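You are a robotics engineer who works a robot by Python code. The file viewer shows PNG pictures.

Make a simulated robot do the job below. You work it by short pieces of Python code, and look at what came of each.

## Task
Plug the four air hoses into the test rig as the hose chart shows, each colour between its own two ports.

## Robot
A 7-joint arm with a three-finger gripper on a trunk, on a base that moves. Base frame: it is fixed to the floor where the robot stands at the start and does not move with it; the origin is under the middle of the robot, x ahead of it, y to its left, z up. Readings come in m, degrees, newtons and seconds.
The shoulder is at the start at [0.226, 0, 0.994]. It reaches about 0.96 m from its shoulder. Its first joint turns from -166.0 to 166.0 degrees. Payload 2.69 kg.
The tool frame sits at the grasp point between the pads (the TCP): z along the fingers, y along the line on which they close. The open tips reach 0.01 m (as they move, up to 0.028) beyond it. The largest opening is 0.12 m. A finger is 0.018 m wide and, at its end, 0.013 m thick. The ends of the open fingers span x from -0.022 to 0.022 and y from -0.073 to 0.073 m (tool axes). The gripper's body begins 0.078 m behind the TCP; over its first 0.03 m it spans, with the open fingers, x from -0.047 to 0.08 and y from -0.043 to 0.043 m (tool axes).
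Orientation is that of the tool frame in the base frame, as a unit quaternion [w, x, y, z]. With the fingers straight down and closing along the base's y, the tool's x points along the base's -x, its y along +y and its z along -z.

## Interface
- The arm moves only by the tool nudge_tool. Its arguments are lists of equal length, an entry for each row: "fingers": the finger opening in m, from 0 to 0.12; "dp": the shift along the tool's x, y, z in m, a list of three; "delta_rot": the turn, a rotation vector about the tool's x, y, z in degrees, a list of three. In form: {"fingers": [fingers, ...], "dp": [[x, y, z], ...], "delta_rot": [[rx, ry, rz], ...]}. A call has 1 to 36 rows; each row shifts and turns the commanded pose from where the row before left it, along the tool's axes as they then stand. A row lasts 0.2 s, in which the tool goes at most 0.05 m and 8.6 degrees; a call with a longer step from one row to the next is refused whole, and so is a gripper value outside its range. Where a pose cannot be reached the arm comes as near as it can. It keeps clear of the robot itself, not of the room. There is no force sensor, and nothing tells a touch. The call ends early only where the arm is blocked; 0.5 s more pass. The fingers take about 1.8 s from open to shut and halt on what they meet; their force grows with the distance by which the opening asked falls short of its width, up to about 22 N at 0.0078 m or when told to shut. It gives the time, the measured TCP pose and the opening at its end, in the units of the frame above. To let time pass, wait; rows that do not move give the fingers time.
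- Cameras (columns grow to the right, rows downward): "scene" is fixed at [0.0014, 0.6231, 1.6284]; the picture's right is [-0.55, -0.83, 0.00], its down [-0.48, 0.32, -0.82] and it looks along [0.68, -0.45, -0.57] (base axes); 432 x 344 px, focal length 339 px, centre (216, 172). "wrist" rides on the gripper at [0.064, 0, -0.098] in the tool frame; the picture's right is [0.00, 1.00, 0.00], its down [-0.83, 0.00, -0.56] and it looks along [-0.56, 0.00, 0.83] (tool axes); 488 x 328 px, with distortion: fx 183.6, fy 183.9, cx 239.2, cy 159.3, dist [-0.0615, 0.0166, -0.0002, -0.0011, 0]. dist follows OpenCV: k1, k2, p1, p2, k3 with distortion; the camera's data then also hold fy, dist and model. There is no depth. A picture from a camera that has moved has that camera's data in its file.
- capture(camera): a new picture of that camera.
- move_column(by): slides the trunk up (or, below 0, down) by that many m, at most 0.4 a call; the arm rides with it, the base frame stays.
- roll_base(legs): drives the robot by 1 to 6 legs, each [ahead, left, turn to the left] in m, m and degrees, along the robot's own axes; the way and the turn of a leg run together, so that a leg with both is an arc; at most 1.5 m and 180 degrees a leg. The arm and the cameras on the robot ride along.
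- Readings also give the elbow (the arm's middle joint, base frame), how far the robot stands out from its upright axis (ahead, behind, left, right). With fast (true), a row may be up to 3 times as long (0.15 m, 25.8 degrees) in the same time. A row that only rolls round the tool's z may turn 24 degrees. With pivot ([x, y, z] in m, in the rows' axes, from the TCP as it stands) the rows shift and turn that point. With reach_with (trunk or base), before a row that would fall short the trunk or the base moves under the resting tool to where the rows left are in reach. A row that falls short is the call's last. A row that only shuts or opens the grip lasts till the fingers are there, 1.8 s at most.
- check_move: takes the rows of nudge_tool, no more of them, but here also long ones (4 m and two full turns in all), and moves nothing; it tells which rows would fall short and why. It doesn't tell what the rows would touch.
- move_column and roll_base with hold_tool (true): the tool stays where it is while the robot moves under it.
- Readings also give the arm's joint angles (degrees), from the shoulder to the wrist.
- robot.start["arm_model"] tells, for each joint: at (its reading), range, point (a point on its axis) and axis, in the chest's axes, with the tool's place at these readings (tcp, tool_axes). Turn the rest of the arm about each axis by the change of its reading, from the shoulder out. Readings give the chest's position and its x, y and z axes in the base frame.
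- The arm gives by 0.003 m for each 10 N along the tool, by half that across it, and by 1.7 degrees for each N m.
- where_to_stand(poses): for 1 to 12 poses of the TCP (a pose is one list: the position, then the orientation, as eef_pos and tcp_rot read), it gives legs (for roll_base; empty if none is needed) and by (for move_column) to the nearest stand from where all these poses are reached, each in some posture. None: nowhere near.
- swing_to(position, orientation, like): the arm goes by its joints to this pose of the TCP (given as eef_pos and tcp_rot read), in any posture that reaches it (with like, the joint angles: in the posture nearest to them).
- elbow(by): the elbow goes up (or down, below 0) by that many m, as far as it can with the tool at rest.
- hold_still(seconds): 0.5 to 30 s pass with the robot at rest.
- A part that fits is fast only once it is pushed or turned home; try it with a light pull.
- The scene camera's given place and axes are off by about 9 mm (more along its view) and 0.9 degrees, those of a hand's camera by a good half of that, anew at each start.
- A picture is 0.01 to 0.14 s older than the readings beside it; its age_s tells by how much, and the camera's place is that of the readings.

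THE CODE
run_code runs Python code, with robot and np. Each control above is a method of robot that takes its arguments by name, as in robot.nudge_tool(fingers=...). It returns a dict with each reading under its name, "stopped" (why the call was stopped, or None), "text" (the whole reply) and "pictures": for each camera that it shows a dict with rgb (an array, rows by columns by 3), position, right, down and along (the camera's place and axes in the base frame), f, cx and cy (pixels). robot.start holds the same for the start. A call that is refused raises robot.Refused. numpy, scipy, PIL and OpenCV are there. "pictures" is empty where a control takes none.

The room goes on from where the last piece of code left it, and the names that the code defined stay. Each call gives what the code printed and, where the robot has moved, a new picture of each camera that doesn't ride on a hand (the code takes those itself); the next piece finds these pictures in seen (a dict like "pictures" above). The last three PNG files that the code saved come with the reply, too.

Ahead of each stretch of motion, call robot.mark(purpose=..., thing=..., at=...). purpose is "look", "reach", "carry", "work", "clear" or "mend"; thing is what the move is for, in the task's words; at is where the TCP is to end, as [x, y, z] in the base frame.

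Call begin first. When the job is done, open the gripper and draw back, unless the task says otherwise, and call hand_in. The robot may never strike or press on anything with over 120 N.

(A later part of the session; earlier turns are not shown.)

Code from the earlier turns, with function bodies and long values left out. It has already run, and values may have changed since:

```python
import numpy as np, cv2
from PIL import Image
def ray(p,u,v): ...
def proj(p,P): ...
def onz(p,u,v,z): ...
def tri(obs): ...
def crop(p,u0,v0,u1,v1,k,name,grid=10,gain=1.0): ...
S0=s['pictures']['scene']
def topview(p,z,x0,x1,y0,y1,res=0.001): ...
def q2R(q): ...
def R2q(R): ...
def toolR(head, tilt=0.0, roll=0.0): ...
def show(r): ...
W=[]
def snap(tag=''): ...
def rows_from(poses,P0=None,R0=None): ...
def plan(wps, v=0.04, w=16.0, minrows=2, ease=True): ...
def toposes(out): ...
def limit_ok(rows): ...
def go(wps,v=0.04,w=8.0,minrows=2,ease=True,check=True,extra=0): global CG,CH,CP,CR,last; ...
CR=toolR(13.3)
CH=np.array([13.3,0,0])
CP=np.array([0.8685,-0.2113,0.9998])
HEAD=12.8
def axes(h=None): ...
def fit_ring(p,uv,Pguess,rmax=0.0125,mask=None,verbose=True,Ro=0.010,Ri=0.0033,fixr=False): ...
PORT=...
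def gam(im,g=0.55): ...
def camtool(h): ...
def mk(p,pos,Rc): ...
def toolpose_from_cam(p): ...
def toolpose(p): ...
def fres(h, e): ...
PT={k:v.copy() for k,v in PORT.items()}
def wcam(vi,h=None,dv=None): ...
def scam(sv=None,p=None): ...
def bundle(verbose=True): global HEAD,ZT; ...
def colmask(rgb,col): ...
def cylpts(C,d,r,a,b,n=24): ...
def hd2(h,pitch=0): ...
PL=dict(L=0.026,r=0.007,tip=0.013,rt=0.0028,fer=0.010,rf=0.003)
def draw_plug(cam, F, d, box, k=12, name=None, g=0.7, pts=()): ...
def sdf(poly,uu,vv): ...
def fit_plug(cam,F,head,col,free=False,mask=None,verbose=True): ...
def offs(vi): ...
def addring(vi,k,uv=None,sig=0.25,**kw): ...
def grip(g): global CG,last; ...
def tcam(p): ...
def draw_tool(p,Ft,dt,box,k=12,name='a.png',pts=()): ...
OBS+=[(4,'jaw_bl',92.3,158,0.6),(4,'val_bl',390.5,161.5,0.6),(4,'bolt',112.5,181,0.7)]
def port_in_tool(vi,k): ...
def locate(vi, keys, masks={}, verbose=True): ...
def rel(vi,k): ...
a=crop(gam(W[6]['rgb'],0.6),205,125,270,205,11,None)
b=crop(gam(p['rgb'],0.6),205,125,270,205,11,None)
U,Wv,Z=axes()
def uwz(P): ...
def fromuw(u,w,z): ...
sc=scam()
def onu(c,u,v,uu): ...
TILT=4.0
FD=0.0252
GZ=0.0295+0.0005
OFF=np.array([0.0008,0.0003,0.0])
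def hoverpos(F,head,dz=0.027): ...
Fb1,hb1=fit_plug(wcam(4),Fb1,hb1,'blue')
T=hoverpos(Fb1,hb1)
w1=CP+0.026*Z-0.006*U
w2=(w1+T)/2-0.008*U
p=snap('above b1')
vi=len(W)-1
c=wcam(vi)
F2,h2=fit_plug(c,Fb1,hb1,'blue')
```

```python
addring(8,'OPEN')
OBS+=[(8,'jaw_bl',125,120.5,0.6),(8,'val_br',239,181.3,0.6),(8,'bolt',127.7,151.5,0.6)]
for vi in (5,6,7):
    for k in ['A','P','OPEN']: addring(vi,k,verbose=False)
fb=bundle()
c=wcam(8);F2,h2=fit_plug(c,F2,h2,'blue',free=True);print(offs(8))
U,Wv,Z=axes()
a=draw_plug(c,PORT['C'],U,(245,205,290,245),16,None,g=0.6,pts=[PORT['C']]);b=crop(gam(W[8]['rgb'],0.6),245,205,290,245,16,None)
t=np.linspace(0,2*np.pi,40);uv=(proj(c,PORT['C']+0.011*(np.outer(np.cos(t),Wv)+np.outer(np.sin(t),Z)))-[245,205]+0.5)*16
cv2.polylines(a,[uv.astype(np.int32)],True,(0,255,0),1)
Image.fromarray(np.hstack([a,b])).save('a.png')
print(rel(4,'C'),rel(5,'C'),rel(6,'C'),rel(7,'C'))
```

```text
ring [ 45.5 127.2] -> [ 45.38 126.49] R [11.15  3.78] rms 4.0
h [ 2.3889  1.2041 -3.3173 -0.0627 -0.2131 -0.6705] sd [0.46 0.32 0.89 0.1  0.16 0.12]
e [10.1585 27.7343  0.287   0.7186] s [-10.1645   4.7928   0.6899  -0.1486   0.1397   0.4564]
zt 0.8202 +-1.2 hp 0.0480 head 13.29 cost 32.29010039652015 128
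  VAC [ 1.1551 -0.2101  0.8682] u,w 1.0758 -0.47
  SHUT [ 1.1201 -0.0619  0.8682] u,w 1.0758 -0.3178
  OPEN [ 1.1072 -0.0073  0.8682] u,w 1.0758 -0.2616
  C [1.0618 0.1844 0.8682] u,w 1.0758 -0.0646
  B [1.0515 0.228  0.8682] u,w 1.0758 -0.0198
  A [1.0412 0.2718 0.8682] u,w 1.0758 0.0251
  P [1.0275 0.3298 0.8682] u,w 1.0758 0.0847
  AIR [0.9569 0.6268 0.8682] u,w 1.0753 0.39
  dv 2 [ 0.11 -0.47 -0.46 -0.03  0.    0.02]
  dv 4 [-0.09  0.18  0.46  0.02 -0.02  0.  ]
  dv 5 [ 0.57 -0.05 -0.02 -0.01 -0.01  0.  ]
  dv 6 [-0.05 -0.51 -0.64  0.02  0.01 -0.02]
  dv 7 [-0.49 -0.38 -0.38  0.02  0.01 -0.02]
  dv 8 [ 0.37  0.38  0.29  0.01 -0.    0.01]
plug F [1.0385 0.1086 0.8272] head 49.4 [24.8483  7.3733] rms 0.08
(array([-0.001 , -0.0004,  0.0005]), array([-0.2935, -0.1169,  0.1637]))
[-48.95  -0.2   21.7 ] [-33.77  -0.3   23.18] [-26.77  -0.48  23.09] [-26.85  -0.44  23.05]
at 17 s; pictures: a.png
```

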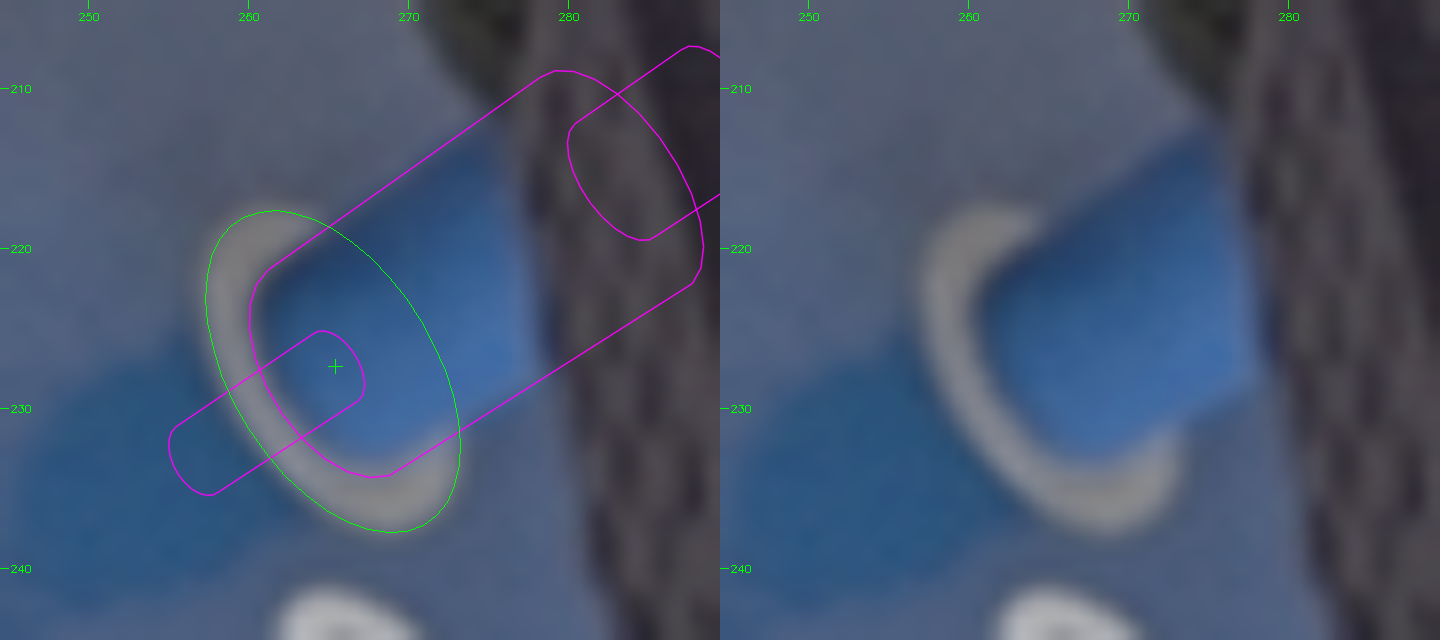

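```python
ZTAB=0.8183;ZP=ZTAB+0.0075;GZ=0.0295+0.001;FD=0.0258
PL.update(r=0.0075,L=0.025,tip=0.0125)
def refit(vi,F,head,col,box=None,name='a.png',**kw):
    c=wcam(vi);uv=proj(c,F)[0];F=onz(c,*uv,ZP)
    F,h=fit_plug(c,F,head,col,**kw)
    if name:
        m=proj(c,F-0.01*hd2(h))[0].astype(int)
        draw_plug(c,F,hd2(h),(max(m[0]-35,0),max(m[1]-35,0),m[0]+35,m[1]+35),12,name)
    return F,h
def grasp(vi,F,h,col,gap=0.028):
    global INH
    c=wcam(vi);o,a=offs(vi)
    T=F-FD*hd2(h);T[2]=ZTAB+GZ;T=T-o
    print('shift mm',CR.T@(T-CP)*1000)
    r=go([(T,h-a[2],gap,TILT)],v=0.02)
    if r is None: return
    r=grip(0.0)
    p=snap('gripped '+col);v=len(W)-1
    return v
def inhand(v,show=True,name='a.png',Ft=None):
    # plug front in the tool frame, plug still on the table
    c=wcam(v)
    if Ft is None:
        Ft=toolR(0,TILT).T@np.array([FD,0,ZP-ZTAB-GZ])
    dt=toolR(0,TILT).T@np.array([1.,0,0])
    a=draw_tool(W[v],Ft,dt,(205,120,270,205),11,None);b=crop(gam(W[v]['rgb'],0.6),205,120,270,205,11,None)
    Image.fromarray(np.hstack([a,b])).save(name);return Ft,dt
F2,h2=refit(8,F2,h2,'blue',name=None)
v=grasp(8,F2,h2,'blue');print(offs(v))
Ft,dt=inhand(v);print(Ft,dt)
```

```text
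plug F [1.0391 0.1093 0.8258] head 49.4 [] rms 0.08
shift mm [ 0.6306 -1.4563 29.0317]
t 18.2 pos [1.0233, 0.0915, 0.8505] rot [0.031, -0.414, 0.909, 0.011] gap 0.0285 stopped None
  q [72.0, 97.8, -81.9, 112.7, 99.8, -90.6, 5.9] elbow [0.7764, -0.1964, 1.0507] base [0.3418, 0.0409, 13.1] chest [0.4663, 0.0686, 0.9958]
  rows 3 meas-cmd mm [-0.0481  1.3465  2.2378] deg [-0.3956 -0.0875 -0.2469]
t 19.2 pos [1.0229, 0.0917, 0.8479] rot [0.03, -0.415, 0.909, 0.013] gap 0.0147 stopped None
  q [71.9, 97.7, -81.9, 112.6, 100.0, -90.7, 5.9] elbow [0.7785, -0.1931, 1.0478] base [0.3418, 0.0409, 13.1] chest [0.4665, 0.0687, 0.9956]
snap 9 gripped blue
(array([0.0002, 0.0017, 0.0009]), array([-0.2172,  0.0983, -0.0085]))
[-0.0241  0.      0.0247] [-0.9976  0.      0.0698]
at 19 s; pictures: scene, a.png
```

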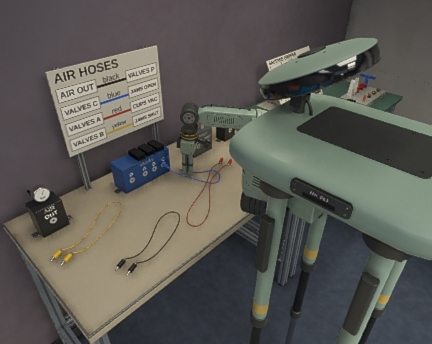

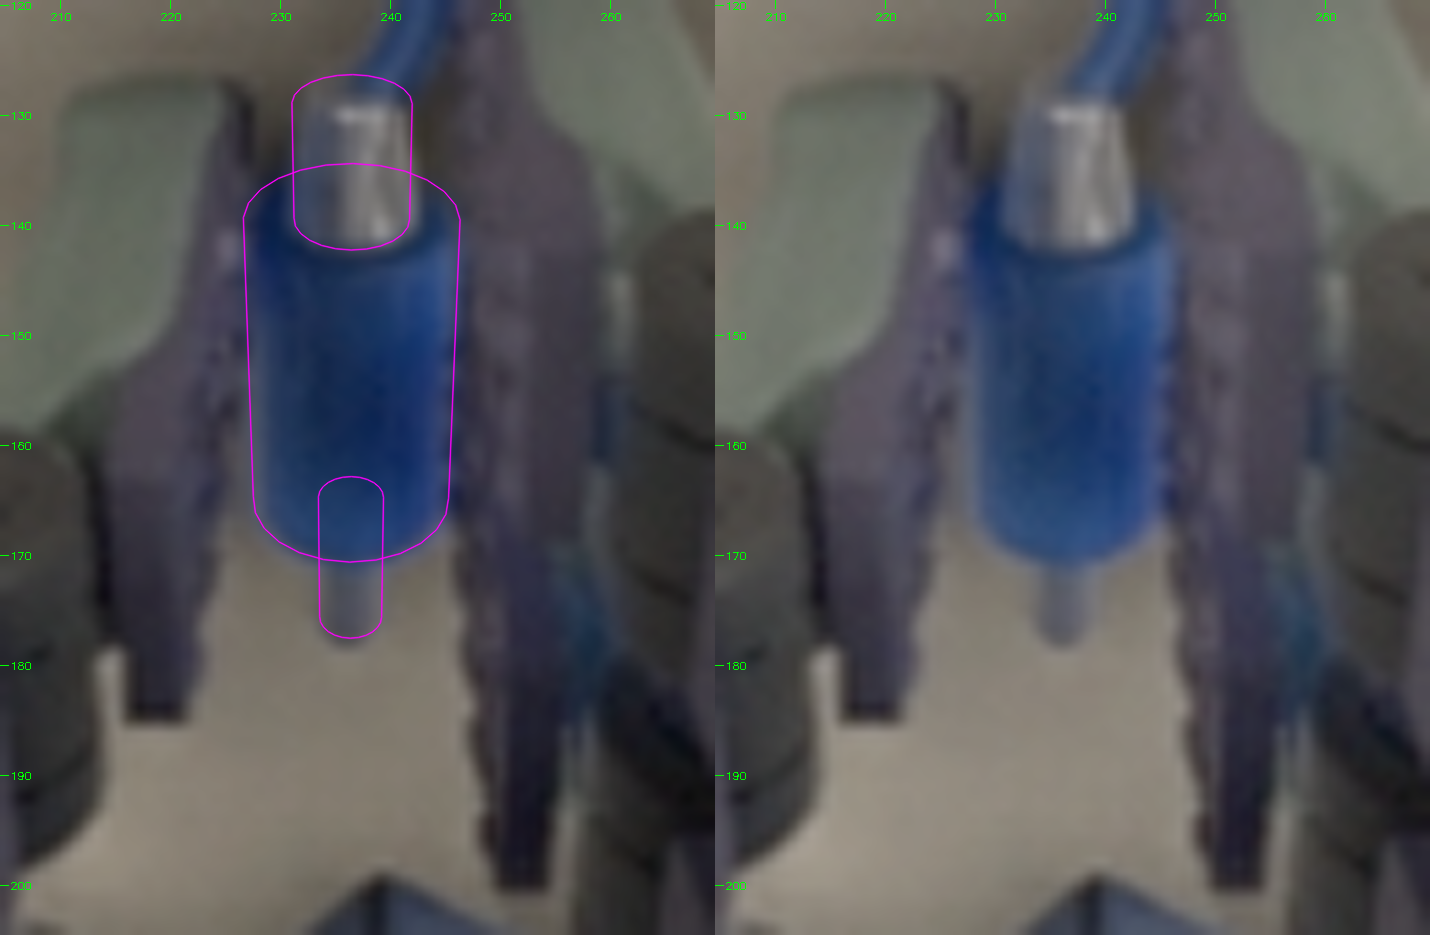

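```python
Ft=np.array([-0.0247,-0.0001,0.0250])
def prepos(k,gapto=0.009): return PORT[k]-(gapto+0.013)*U-toolR(HEAD,TILT)@Ft-np.array([-0.0003,0.0003,0.0004])
def homepos(k): return [float(x) for x in PORT[k]-toolR(HEAD,TILT)@Ft]
def view_port(v,k,name='a.png'):
    c=wcam(v)
    a=draw_plug(c,c['P']+c['Rt']@Ft,c['Rt']@dt,(205,120,270,205),11,None,pts=[PORT[k]]);b=crop(gam(W[v]['rgb'],0.6),205,120,270,205,11,None)
    Image.fromarray(np.hstack([a,b])).save(name)
def visible(v,k):
    c=wcam(v);u=proj(c,PORT[k])[0]
    return (8<u[0]<172 or 325<u[0]<480) and 10<u[1]<245
robot.mark(purpose='carry',thing='blue hose plug to JAWS OPEN',at=homepos('OPEN'))
T=prepos('OPEN')
w1=CP+0.15*(T-CP)-0.004*U;w1[2]=CP[2]+0.025
r=go([(w1,CH[0]-6,0.0,TILT),(T,HEAD-0.15,0.0,TILT)],v=0.028,w=7)
p=snap('before OPEN');v=len(W)-1;print(offs(v),[k for k in PORT if visible(v,k)])
view_port(v,'OPEN');crop(p,0,0,488,328,3,'w.png',grid=20,gain=1.2);
```

```text
t 21.0 pos [1.0604, -0.0186, 0.8907] rot [0.034, -0.115, 0.993, 0.002] gap 0.0147 stopped None
  q [78.6, 102.0, -80.7, 101.2, 101.8, -93.1, 24.3] elbow [0.7401, -0.2132, 1.0766] base [0.3418, 0.0409, 13.1] chest [0.4655, 0.0689, 0.9951]
  rows 7 meas-cmd mm [ 0.044  -0.0227 -0.3318] deg [-0.2382  0.0505  0.0631]
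snap 10 before OPEN
(array([ 0.0007, -0.0003,  0.0003]), array([-0.3081,  0.0452,  0.207 ])) ['VAC', 'C']
at 21 s; pictures: scene, a.png, w.png
```

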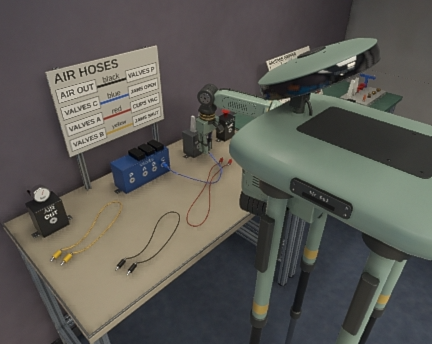

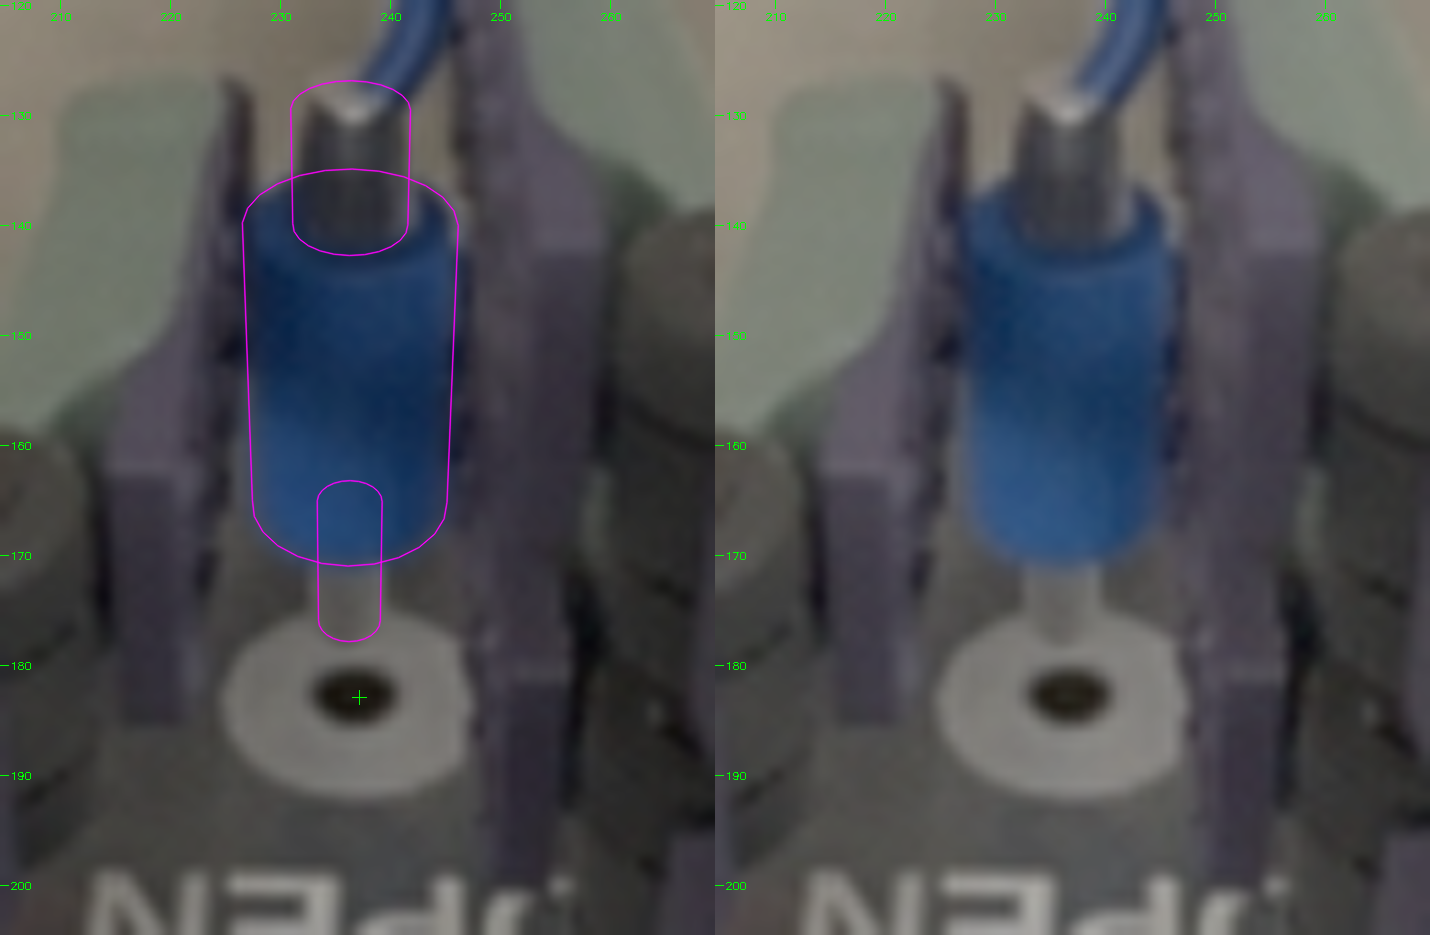

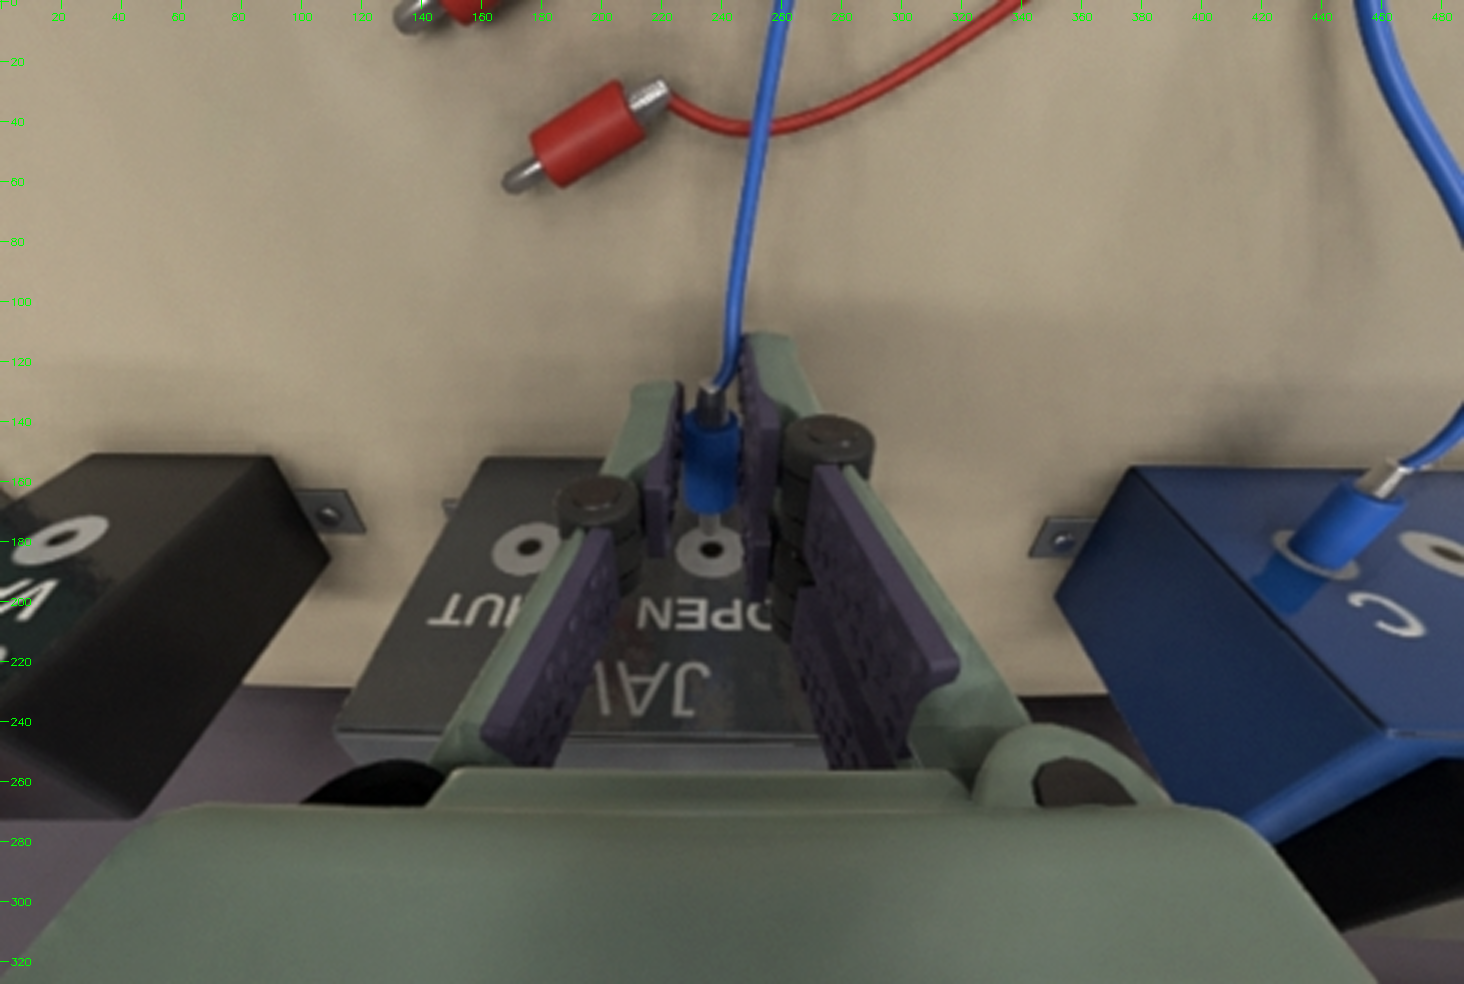

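```python
addring(10,'OPEN',mask=lambda u,v:(u<246)&(v>179));addring(10,'SHUT',mask=lambda u,v:u<183);addring(10,'VAC')
OBS+=[(10,'val_br',377,155,0.6),(10,'cup_bl',90,151.3,0.6),(10,'jaw_br',161,152,0.6)]
fb=bundle();U,Wv,Z=axes();ZTAB=PORT['C'][2]-0.0499;ZP=ZTAB+0.0075
def aim(v,k):
    X,Ut=port_in_tool(v,k);e=X-Ft;s=e@Ut;lat=e-s*Ut
    print('port in tool',X*1000,'ahead %.1f'%(s*1000),'lateral',(lat*1000).round(2),'axis err deg',np.degrees(np.cross(dt,Ut)).round(2))
    return s,lat,Ut
def press(v,k,pre=0.0035):
    s,lat,Ut=aim(v,k)
    w1=CP+CR@(lat+0.005*Ut);T=CP+CR@(lat+(s+pre)*Ut)
    r=go([(w1,CH[0],0.0,TILT),(T,CH[0],0.0,TILT)],v=0.006,extra=1)
    snap('home '+k);return len(W)-1
aim(10,'OPEN');
```

```text
ring [237.1 182.9] -> [236.89 182.79] R [11.36  3.51] rms 5.6
ring [176.3 182. ] -> [176.08 182.04] R [11.23  3.69] rms 5.1
ring [ 20.9 178.9] -> [ 20.53 179.07] R [11.15  3.7 ] rms 7.7
h [ 2.3969  1.2412 -3.3202 -0.0558 -0.2134 -0.6554] sd [0.45 0.3  0.88 0.09 0.16 0.11]
e [10.1603 27.7421  0.2863  0.7258] s [-10.5057   4.5529   0.6176  -0.1389   0.1271   0.4643]
zt 0.8201 +-1.1 hp 0.0481 head 13.30 cost 33.78539821979548 140
  VAC [ 1.1552 -0.2103  0.8682] u,w 1.0758 -0.4703
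  SHUT [ 1.1201 -0.062   0.8682] u,w 1.0758 -0.3179
  OPEN [ 1.1072 -0.0073  0.8682] u,w 1.0758 -0.2618
  C [1.0618 0.1844 0.8682] u,w 1.0758 -0.0647
  B [1.0515 0.228  0.8682] u,w 1.0758 -0.0199
  A [1.0412 0.2718 0.8682] u,w 1.0758 0.025
  P [1.0275 0.3297 0.8682] u,w 1.0758 0.0846
  AIR [0.9569 0.6268 0.8682] u,w 1.0754 0.3899
  dv 4 [-0.09  0.17  0.46  0.02 -0.02  0.  ]
  dv 5 [ 0.57 -0.06 -0.03 -0.01 -0.01  0.  ]
  dv 6 [-0.05 -0.52 -0.65  0.01  0.01 -0.02]
  dv 7 [-0.49 -0.39 -0.38  0.02  0.01 -0.02]
  dv 8 [ 0.32  0.34  0.32  0.01 -0.    0.01]
  dv 10 [ 0.08  0.15 -0.07  0.01  0.   -0.03]
port in tool [-45.7565   0.5228  26.3482] ahead 21.1 lateral [-0.01  0.63 -0.08] axis err deg [ 0.   -0.11  0.03]
at 21 s; pictures: none, as the robot has not moved
```

```python
robot.mark(purpose='work',thing='push blue hose plug into JAWS OPEN',at=homepos('OPEN'))
v=press(10,'OPEN')
locate(v,['SHUT','VAC'],masks={'SHUT':lambda u,v:u<181});print(rel(v,'OPEN'),Ft*1000,offs(v))
view_port(v,'OPEN')
```

```text
port in tool [-45.7565   0.5228  26.3482] ahead 21.1 lateral [-0.01  0.63 -0.08] axis err deg [ 0.   -0.11  0.03]
t 22.5 pos [1.08, -0.0127, 0.8908] rot [0.031, -0.116, 0.993, 0.003] gap 0.0147 stopped None
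  q [75.1, 102.3, -81.8, 96.6, 101.9, -93.3, 22.9] elbow [0.7584, -0.1991, 1.0741] base [0.3418, 0.0409, 13.1] chest [0.4657, 0.0699, 0.995]
  rows 7 meas-cmd mm [-4.1698 -0.3203 -0.3627] deg [-0.1677  0.4044  0.1822]
snap 11 home OPEN
ring [170.1 165.8] -> [169.88 165.04] R [11.28  3.67] rms 3.6
ring [  0.8 163.6] -> [ -0.43 162.87] R [11.15  3.73] rms 6.6
dv [ 0.85  0.12 -0.05  0.05  0.    0.04] res [-0.1  0.1  0.1 -0. ]
[-25.19  -0.39  24.51] [-24.7  -0.1  25. ] (array([-0.003 , -0.0008, -0.0001]), array([-0.0566,  0.4198,  0.3558]))
at 23 s; pictures: scene, a.png
```

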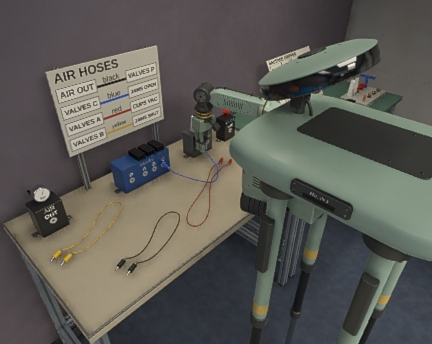

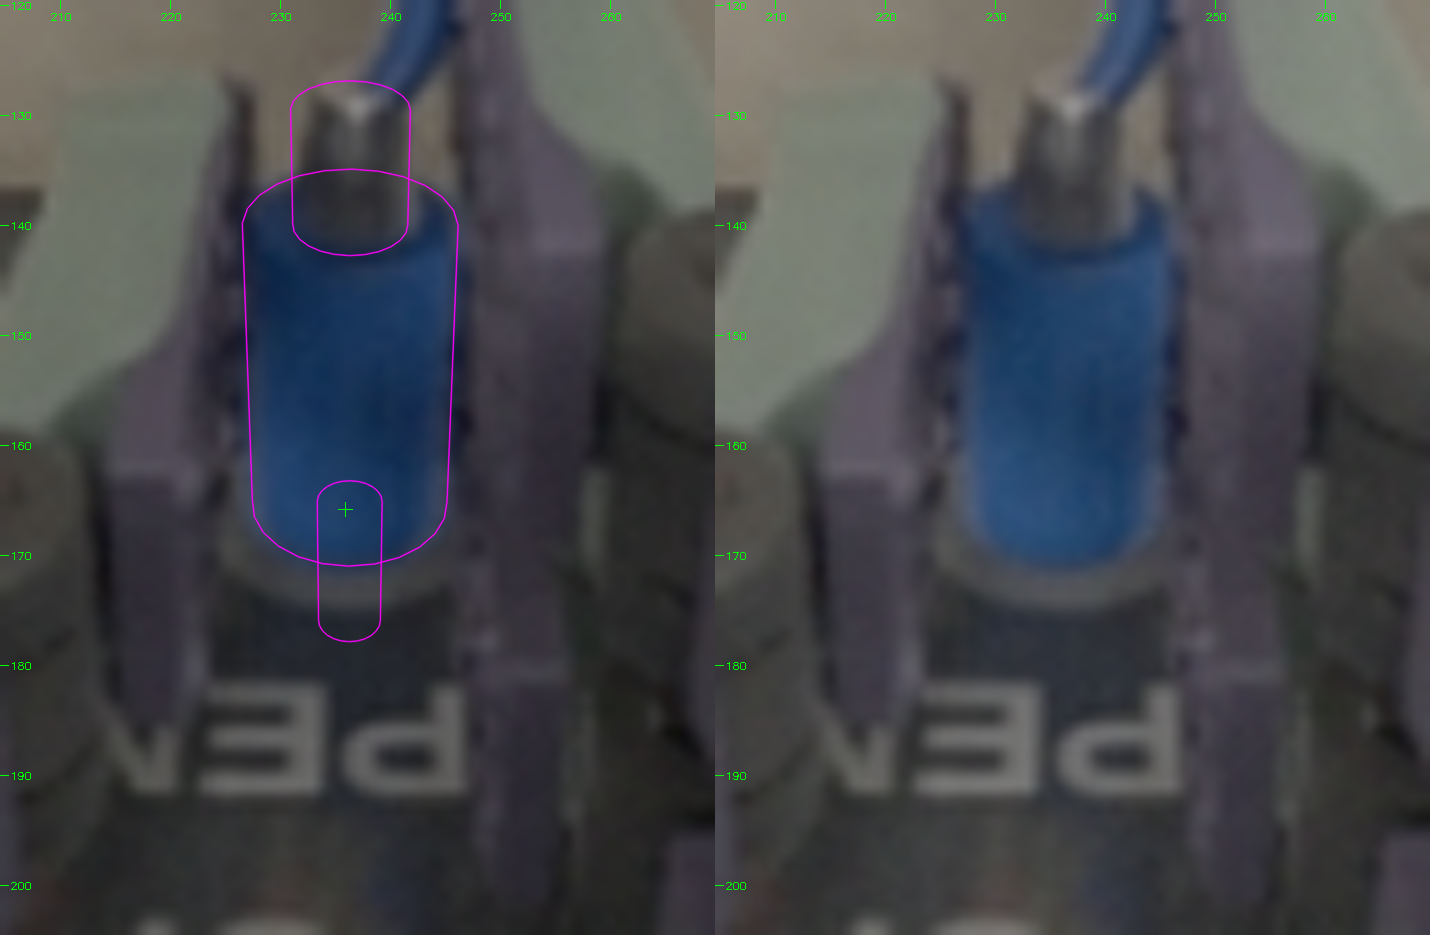

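```python
r=go([(CP+0.0015*U,CH[0],0.0,TILT)],v=0.004,minrows=1,extra=1)
snap('home2 OPEN');v=len(W)-1
locate(v,['SHUT'],masks={'SHUT':lambda u,v:u<181});print(rel(v,'OPEN'),Ft*1000,offs(v))
def cmp(vs,name='a.png'):
    Image.fromarray(np.hstack([crop(gam(W[i]['rgb'],0.55),215,125,258,200,11,None) for i in vs])).save(name)
def prof(vs):
    for i in vs: print(i,W[i]['rgb'][168:182,234:239].astype(float).mean(1)[:,0].round(0))
cmp([7,11,12]);prof([6,7,11,12])
```

```text
t 23.0 pos [1.0803, -0.0127, 0.891] rot [0.028, -0.116, 0.993, 0.003] gap 0.0147 stopped None
  q [74.9, 102.3, -81.8, 96.3, 102.0, -93.5, 22.8] elbow [0.7605, -0.2019, 1.0762] base [0.3418, 0.0409, 13.1] chest [0.4657, 0.0698, 0.9949]
  rows 2 meas-cmd mm [-5.3296 -0.6653 -0.1627] deg [-0.207   0.7457  0.1835]
snap 12 home2 OPEN
ring [169.7 164.9] -> [169.78 164.79] R [11.2   3.68] rms 3.9
dv [ 0.07 -0.05  0.07 -0.   -0.    0.  ] res [-0.  0.]
[-25.25  -0.62  24.89] [-24.7  -0.1  25. ] (array([-0.0045, -0.0009,  0.0004]), array([-0.1986,  0.6703,  0.358 ]))
6 [ 8.  9.  9.  9. 10. 11. 12. 15. 16.  5.  1.  1.  4. 18.]
7 [10. 10. 10. 10. 10. 11. 10. 14. 17.  6.  2.  2.  3. 16.]
11 [12. 11. 14. 20. 34. 39. 37. 24. 15. 15. 15. 15. 15. 16.]
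12 [13. 12. 14. 20. 34. 38. 35. 22. 15. 15. 15. 15. 15. 16.]
at 23 s; pictures: scene, a.png
```

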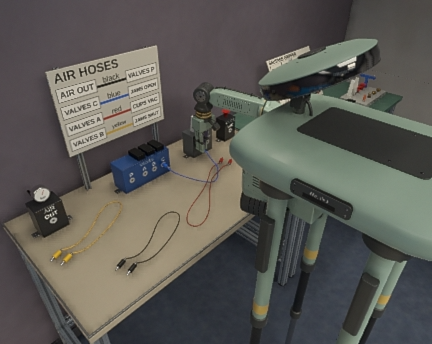

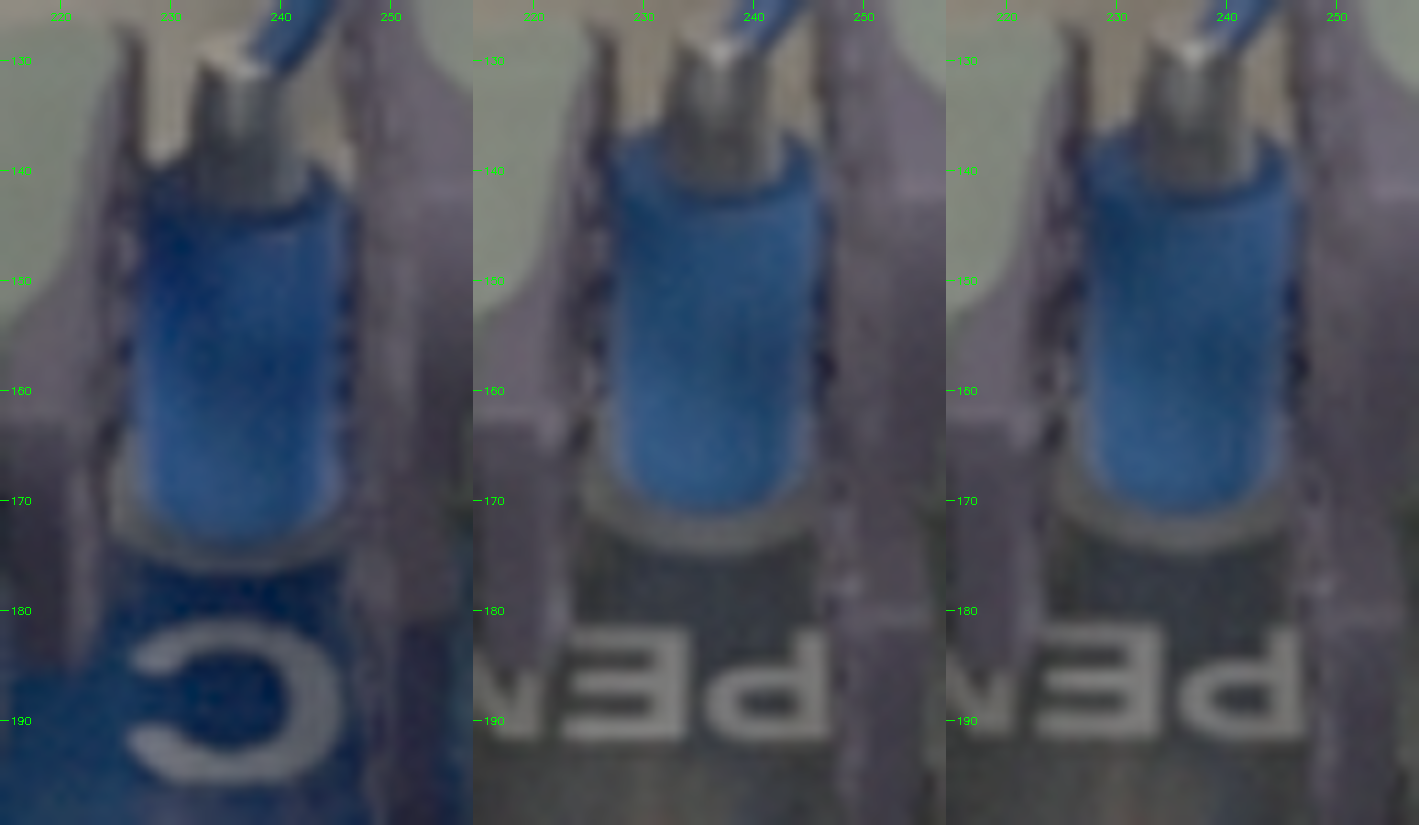

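```python
def pull(k,back):
    robot.mark(purpose='work',thing='light pull on the plug in '+k,at=[float(x) for x in CP-back*U])
    r=go([(CP-back*U,CH[0],0.0,TILT)],v=0.005,extra=1)
    snap('pull '+k);return len(W)-1
v=pull('JAWS OPEN',0.0068)
locate(v,['SHUT'],masks={'SHUT':lambda u,v:u<181});print(rel(v,'OPEN'),offs(v))
cmp([12,v]);prof([12,v])
crop(gam(seen['scene']['rgb'],0.7),140,130,250,240,10,'b.png');
```

```text
t 23.9 pos [1.08, -0.0127, 0.8905] rot [0.036, -0.116, 0.993, 0.005] gap 0.0147 stopped None
  q [75.7, 102.1, -81.5, 97.3, 101.6, -92.9, 23.2] elbow [0.7593, -0.2, 1.0734] base [0.3421, 0.0409, 13.1] chest [0.4669, 0.0692, 0.9949]
  rows 4 meas-cmd mm [ 0.9881  0.8986 -0.6627] deg [ 0.1253 -0.1381  0.1878]
snap 13 pull JAWS OPEN
ring [170.1 165.1] -> [169.8  164.98] R [11.18  3.64] rms 3.5
dv [ 0.09  0.26  0.01  0.   -0.    0.01] res [0. 0.]
[-24.98  -0.39  24.43] (array([ 0.0021,  0.0004, -0.0004]), array([ 0.0768, -0.1457,  0.2746]))
12 [13. 12. 14. 20. 34. 38. 35. 22. 15. 15. 15. 15. 15. 16.]
13 [11. 11. 12. 18. 31. 36. 36. 22. 13. 13. 14. 15. 14. 15.]
at 24 s; pictures: scene, a.png, b.png
```

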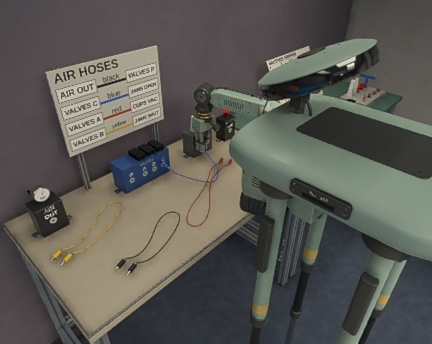

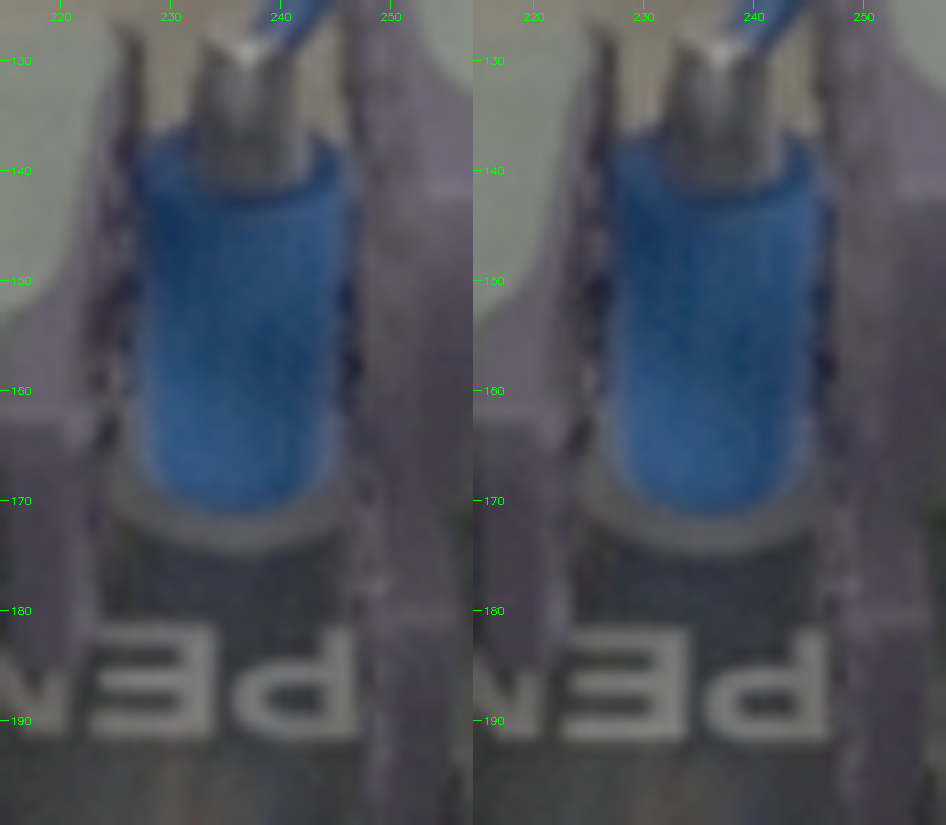

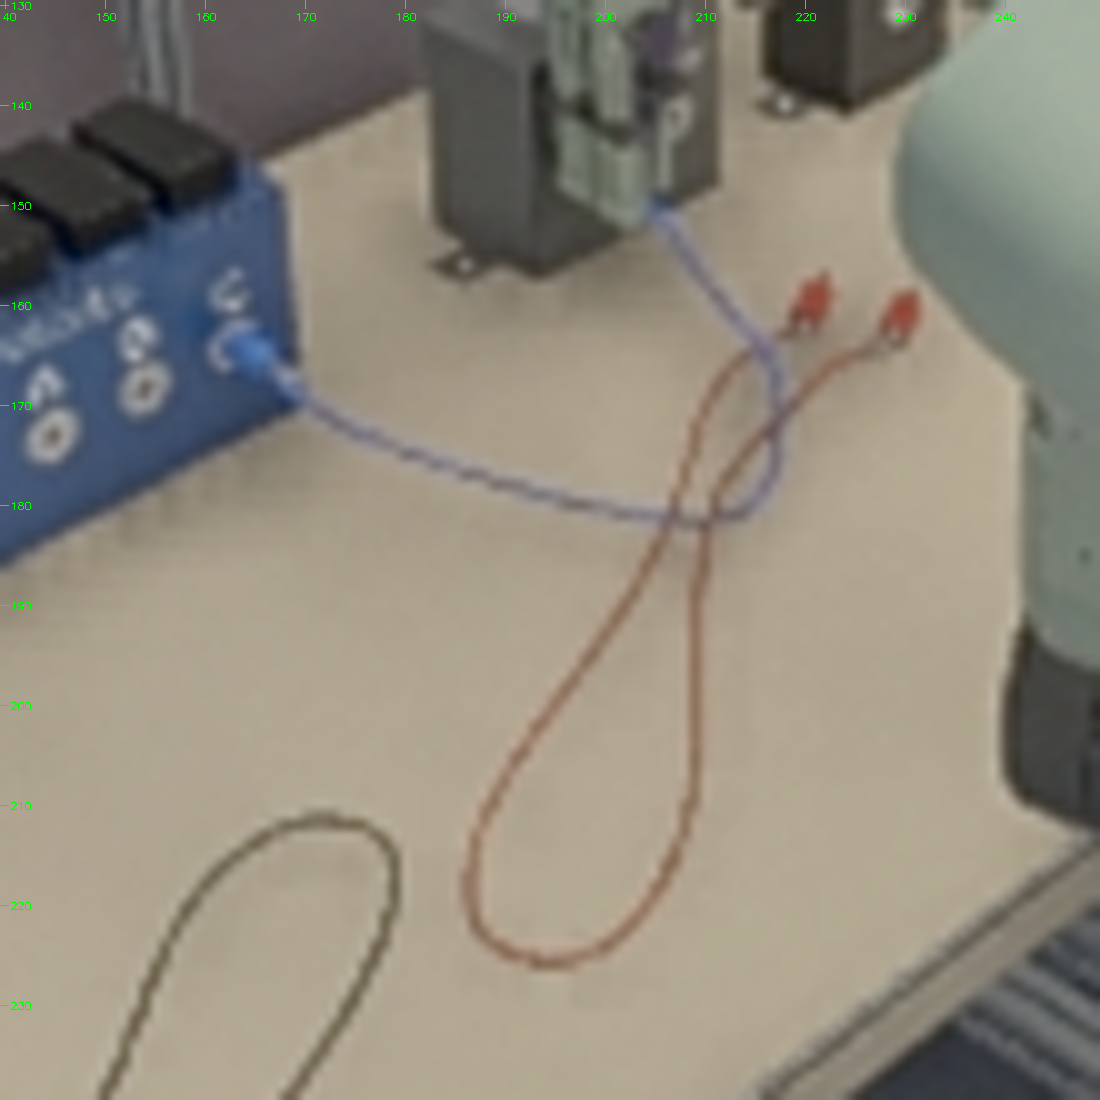

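```python
crop(W[13],0,0,488,328,3,'w.png',grid=20,gain=1.2)
sc=scam(p=seen['scene'])
def topuw(c,z,u0,u1,w0,w1,res=0.0005,g=0.8):
    us=np.arange(u1,u0,-res);ws=np.arange(w1,w0,-res)
    A,B=np.meshgrid(us,ws,indexing='ij')
    P=A.reshape(-1,1)*U+B.reshape(-1,1)*Wv+z*Z
    uv=proj(c,P).astype(np.float32);uv[((P-c['position'])@c['along'])<0.35*np.linalg.norm(P-c['position'],axis=1)]=-50
    im=cv2.remap(gam(c['rgb'],g),uv[:,0].reshape(A.shape),uv[:,1].reshape(A.shape),cv2.INTER_CUBIC)
    st=0.05
    for x in np.arange(np.ceil(u0/st)*st,u1,st):
        r=int((u1-x)/res);cv2.line(im,(0,r),(12,r),(0,255,0),1);cv2.putText(im,'%.2f'%x,(14,r+4),0,0.4,(0,255,0),1)
    for y in np.arange(np.ceil(w0/st)*st,w1,st):
        c_=int((w1-y)/res);cv2.line(im,(c_,0),(c_,12),(0,255,0),1);cv2.putText(im,'%.2f'%y,(c_-14,26),0,0.4,(0,255,0),1)
    return im
Image.fromarray(topuw(sc,ZTAB+0.003,0.68,1.14,-0.52,0.12)).save('top.png')
Fr1,hr1=refit(10,PT['r1']+0.012*hd2(-47),-47,'red',name='a.png');print(uwz(Fr1))
```

```text
plug F [ 1.0206 -0.073   0.8258] head -49.6 [] rms 0.09
[ 0.9764 -0.3058  0.8258]
at 24 s; pictures: w.png, top.png, a.png
```

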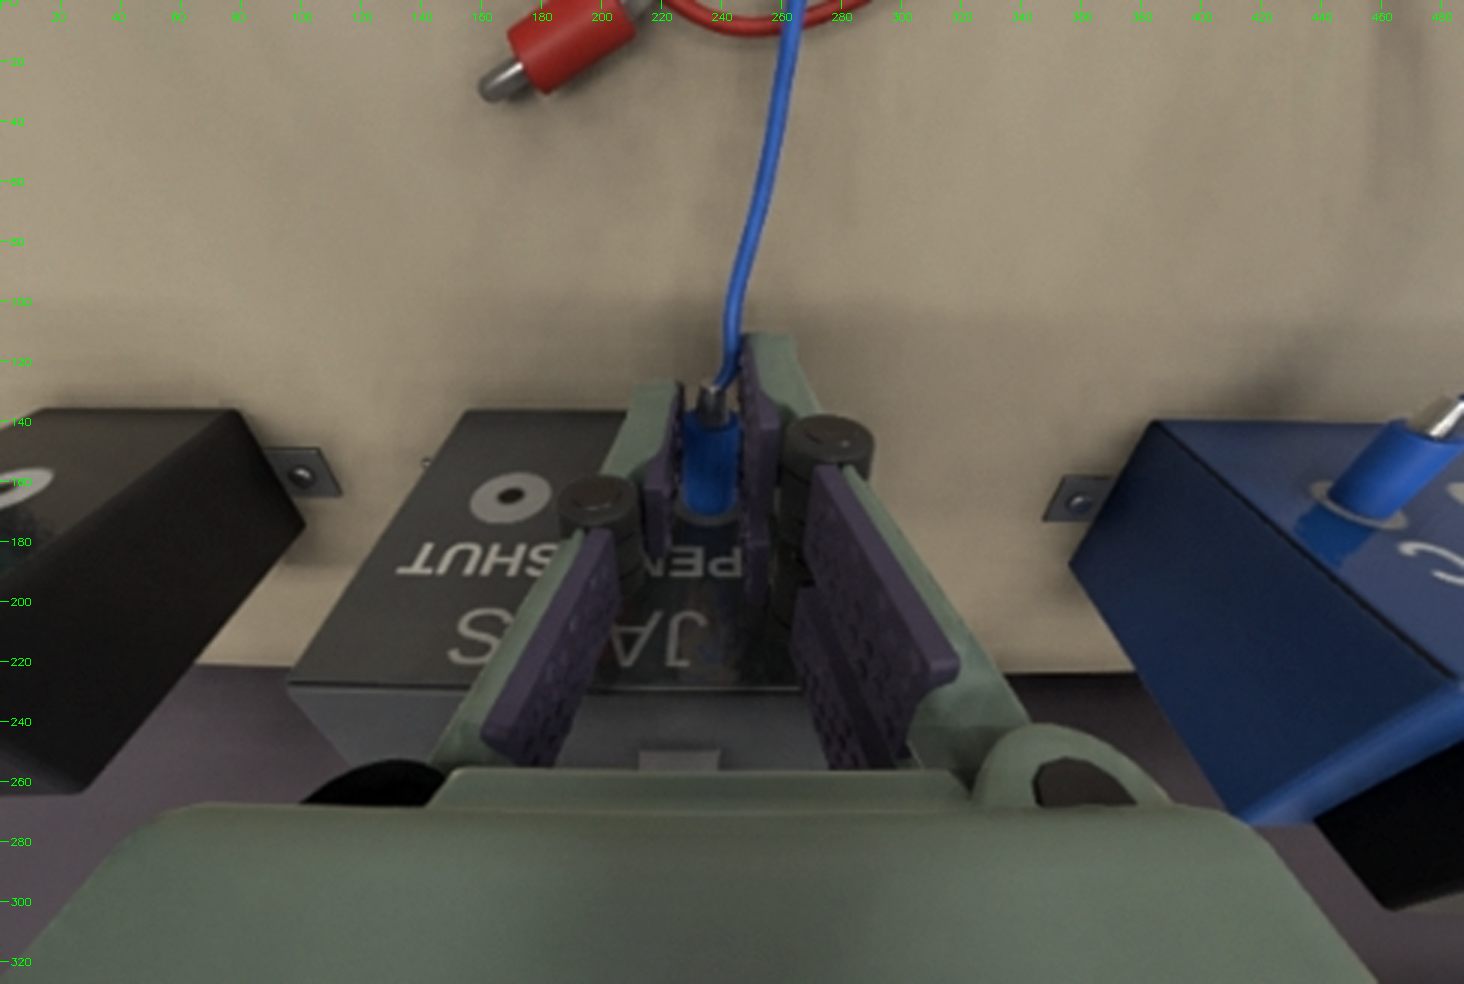

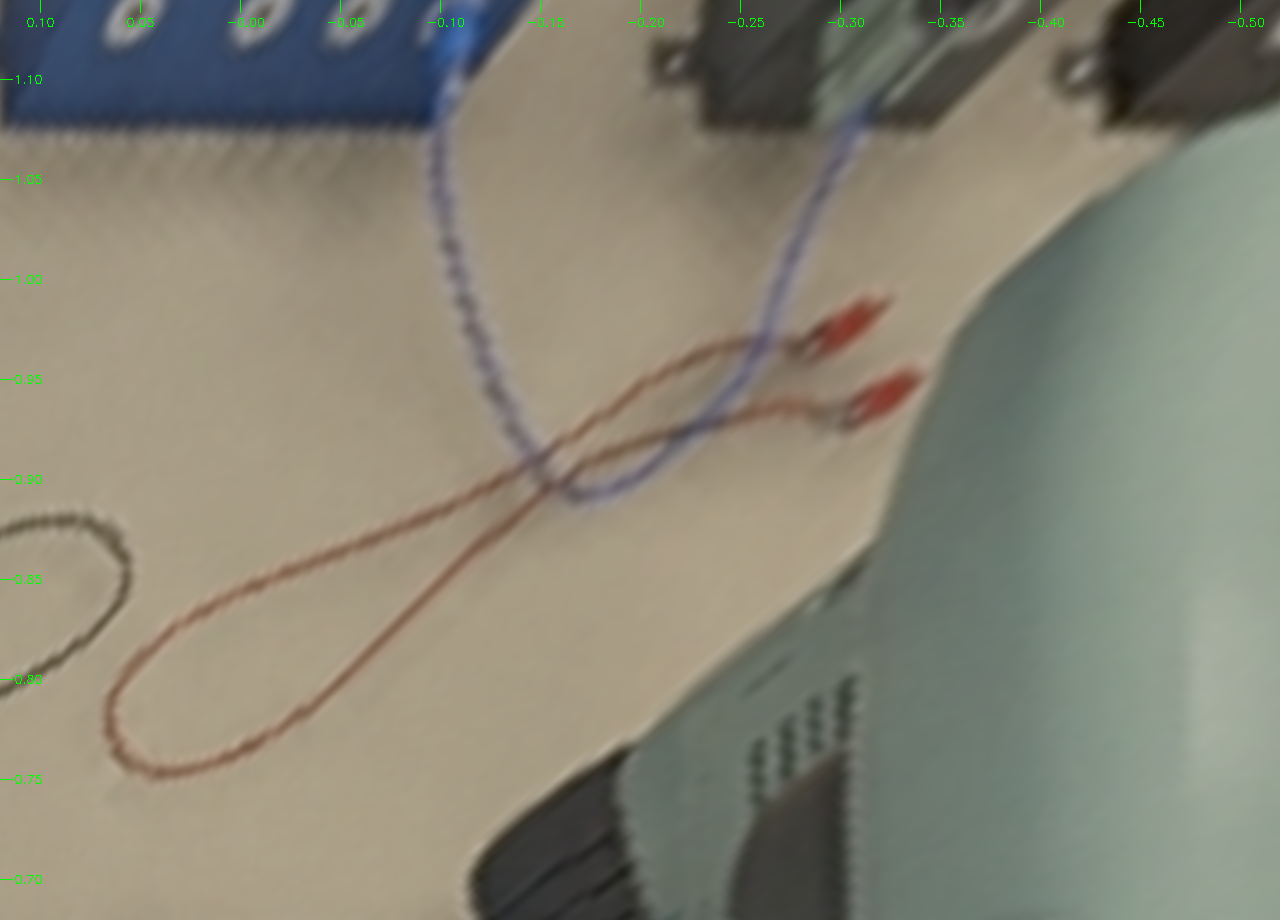

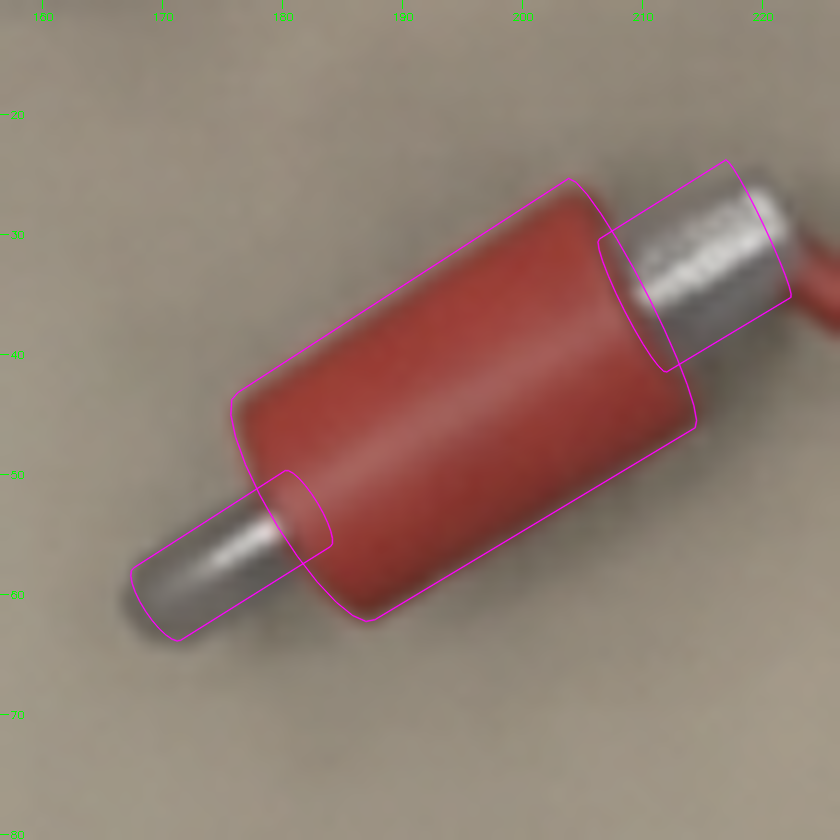

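```python
def hoverpos(F,head,dz=0.027):
    T=F-FD*hd2(head)-np.array([0.0,0.0002,0.0]);T[2]=ZTAB+GZ+dz;return T
robot.mark(purpose='clear',thing='blue hose plug in JAWS OPEN',at=[float(x) for x in CP+np.array([0,0,0.025])])
grip(0.032)
T=hoverpos(Fr1,hr1,0.03)
robot.mark(purpose='reach',thing='red hose plug',at=[float(x) for x in hoverpos(Fr1,hr1,0)])
w1=CP+0.026*Z-0.008*U
w2=0.4*w1+0.6*T-0.006*Wv;w2[2]=w1[2]-0.002
r=go([(w1,CH[0],0.032,TILT),(w2,0.35*CH[0]+0.65*hr1,0.032,TILT),(T,hr1,0.032,TILT)],v=0.025,w=8)
p=snap('above r1');v=len(W)-1;print(offs(v))
F2,h2=refit(v,Fr1,hr1,'red')
crop(p,0,0,488,328,3,'w.png',grid=20,gain=1.2);
```

```text
t 24.7 pos [1.0793, -0.0132, 0.8913] rot [0.036, -0.115, 0.993, 0.004] gap 0.0316 stopped None
  q [75.7, 102.1, -81.4, 97.4, 101.6, -92.9, 23.4] elbow [0.7593, -0.2, 1.0734] base [0.3418, 0.0409, 13.1] chest [0.4664, 0.0691, 0.995]
t 27.3 pos [1.0065, -0.0518, 0.8785] rot [0.033, 0.418, 0.908, -0.014] gap 0.0316 stopped None
  q [88.2, 108.5, -84.4, 110.8, 105.1, -88.2, 86.2] elbow [0.6845, -0.2282, 1.1122] base [0.3418, 0.0409, 13.1] chest [0.4663, 0.0702, 0.9918]
  rows 11 meas-cmd mm [ 2.6538  1.8013 -0.3177] deg [ 0.     -0.1629  0.1568]
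snap 14 above r1
(array([ 0.0029,  0.0012, -0.0003]), array([ 0.0213, -0.0852,  0.2808]))
plug F [ 1.0203 -0.0733  0.8258] head -50.1 [] rms 0.08
at 27 s; pictures: scene, a.png, w.png
```

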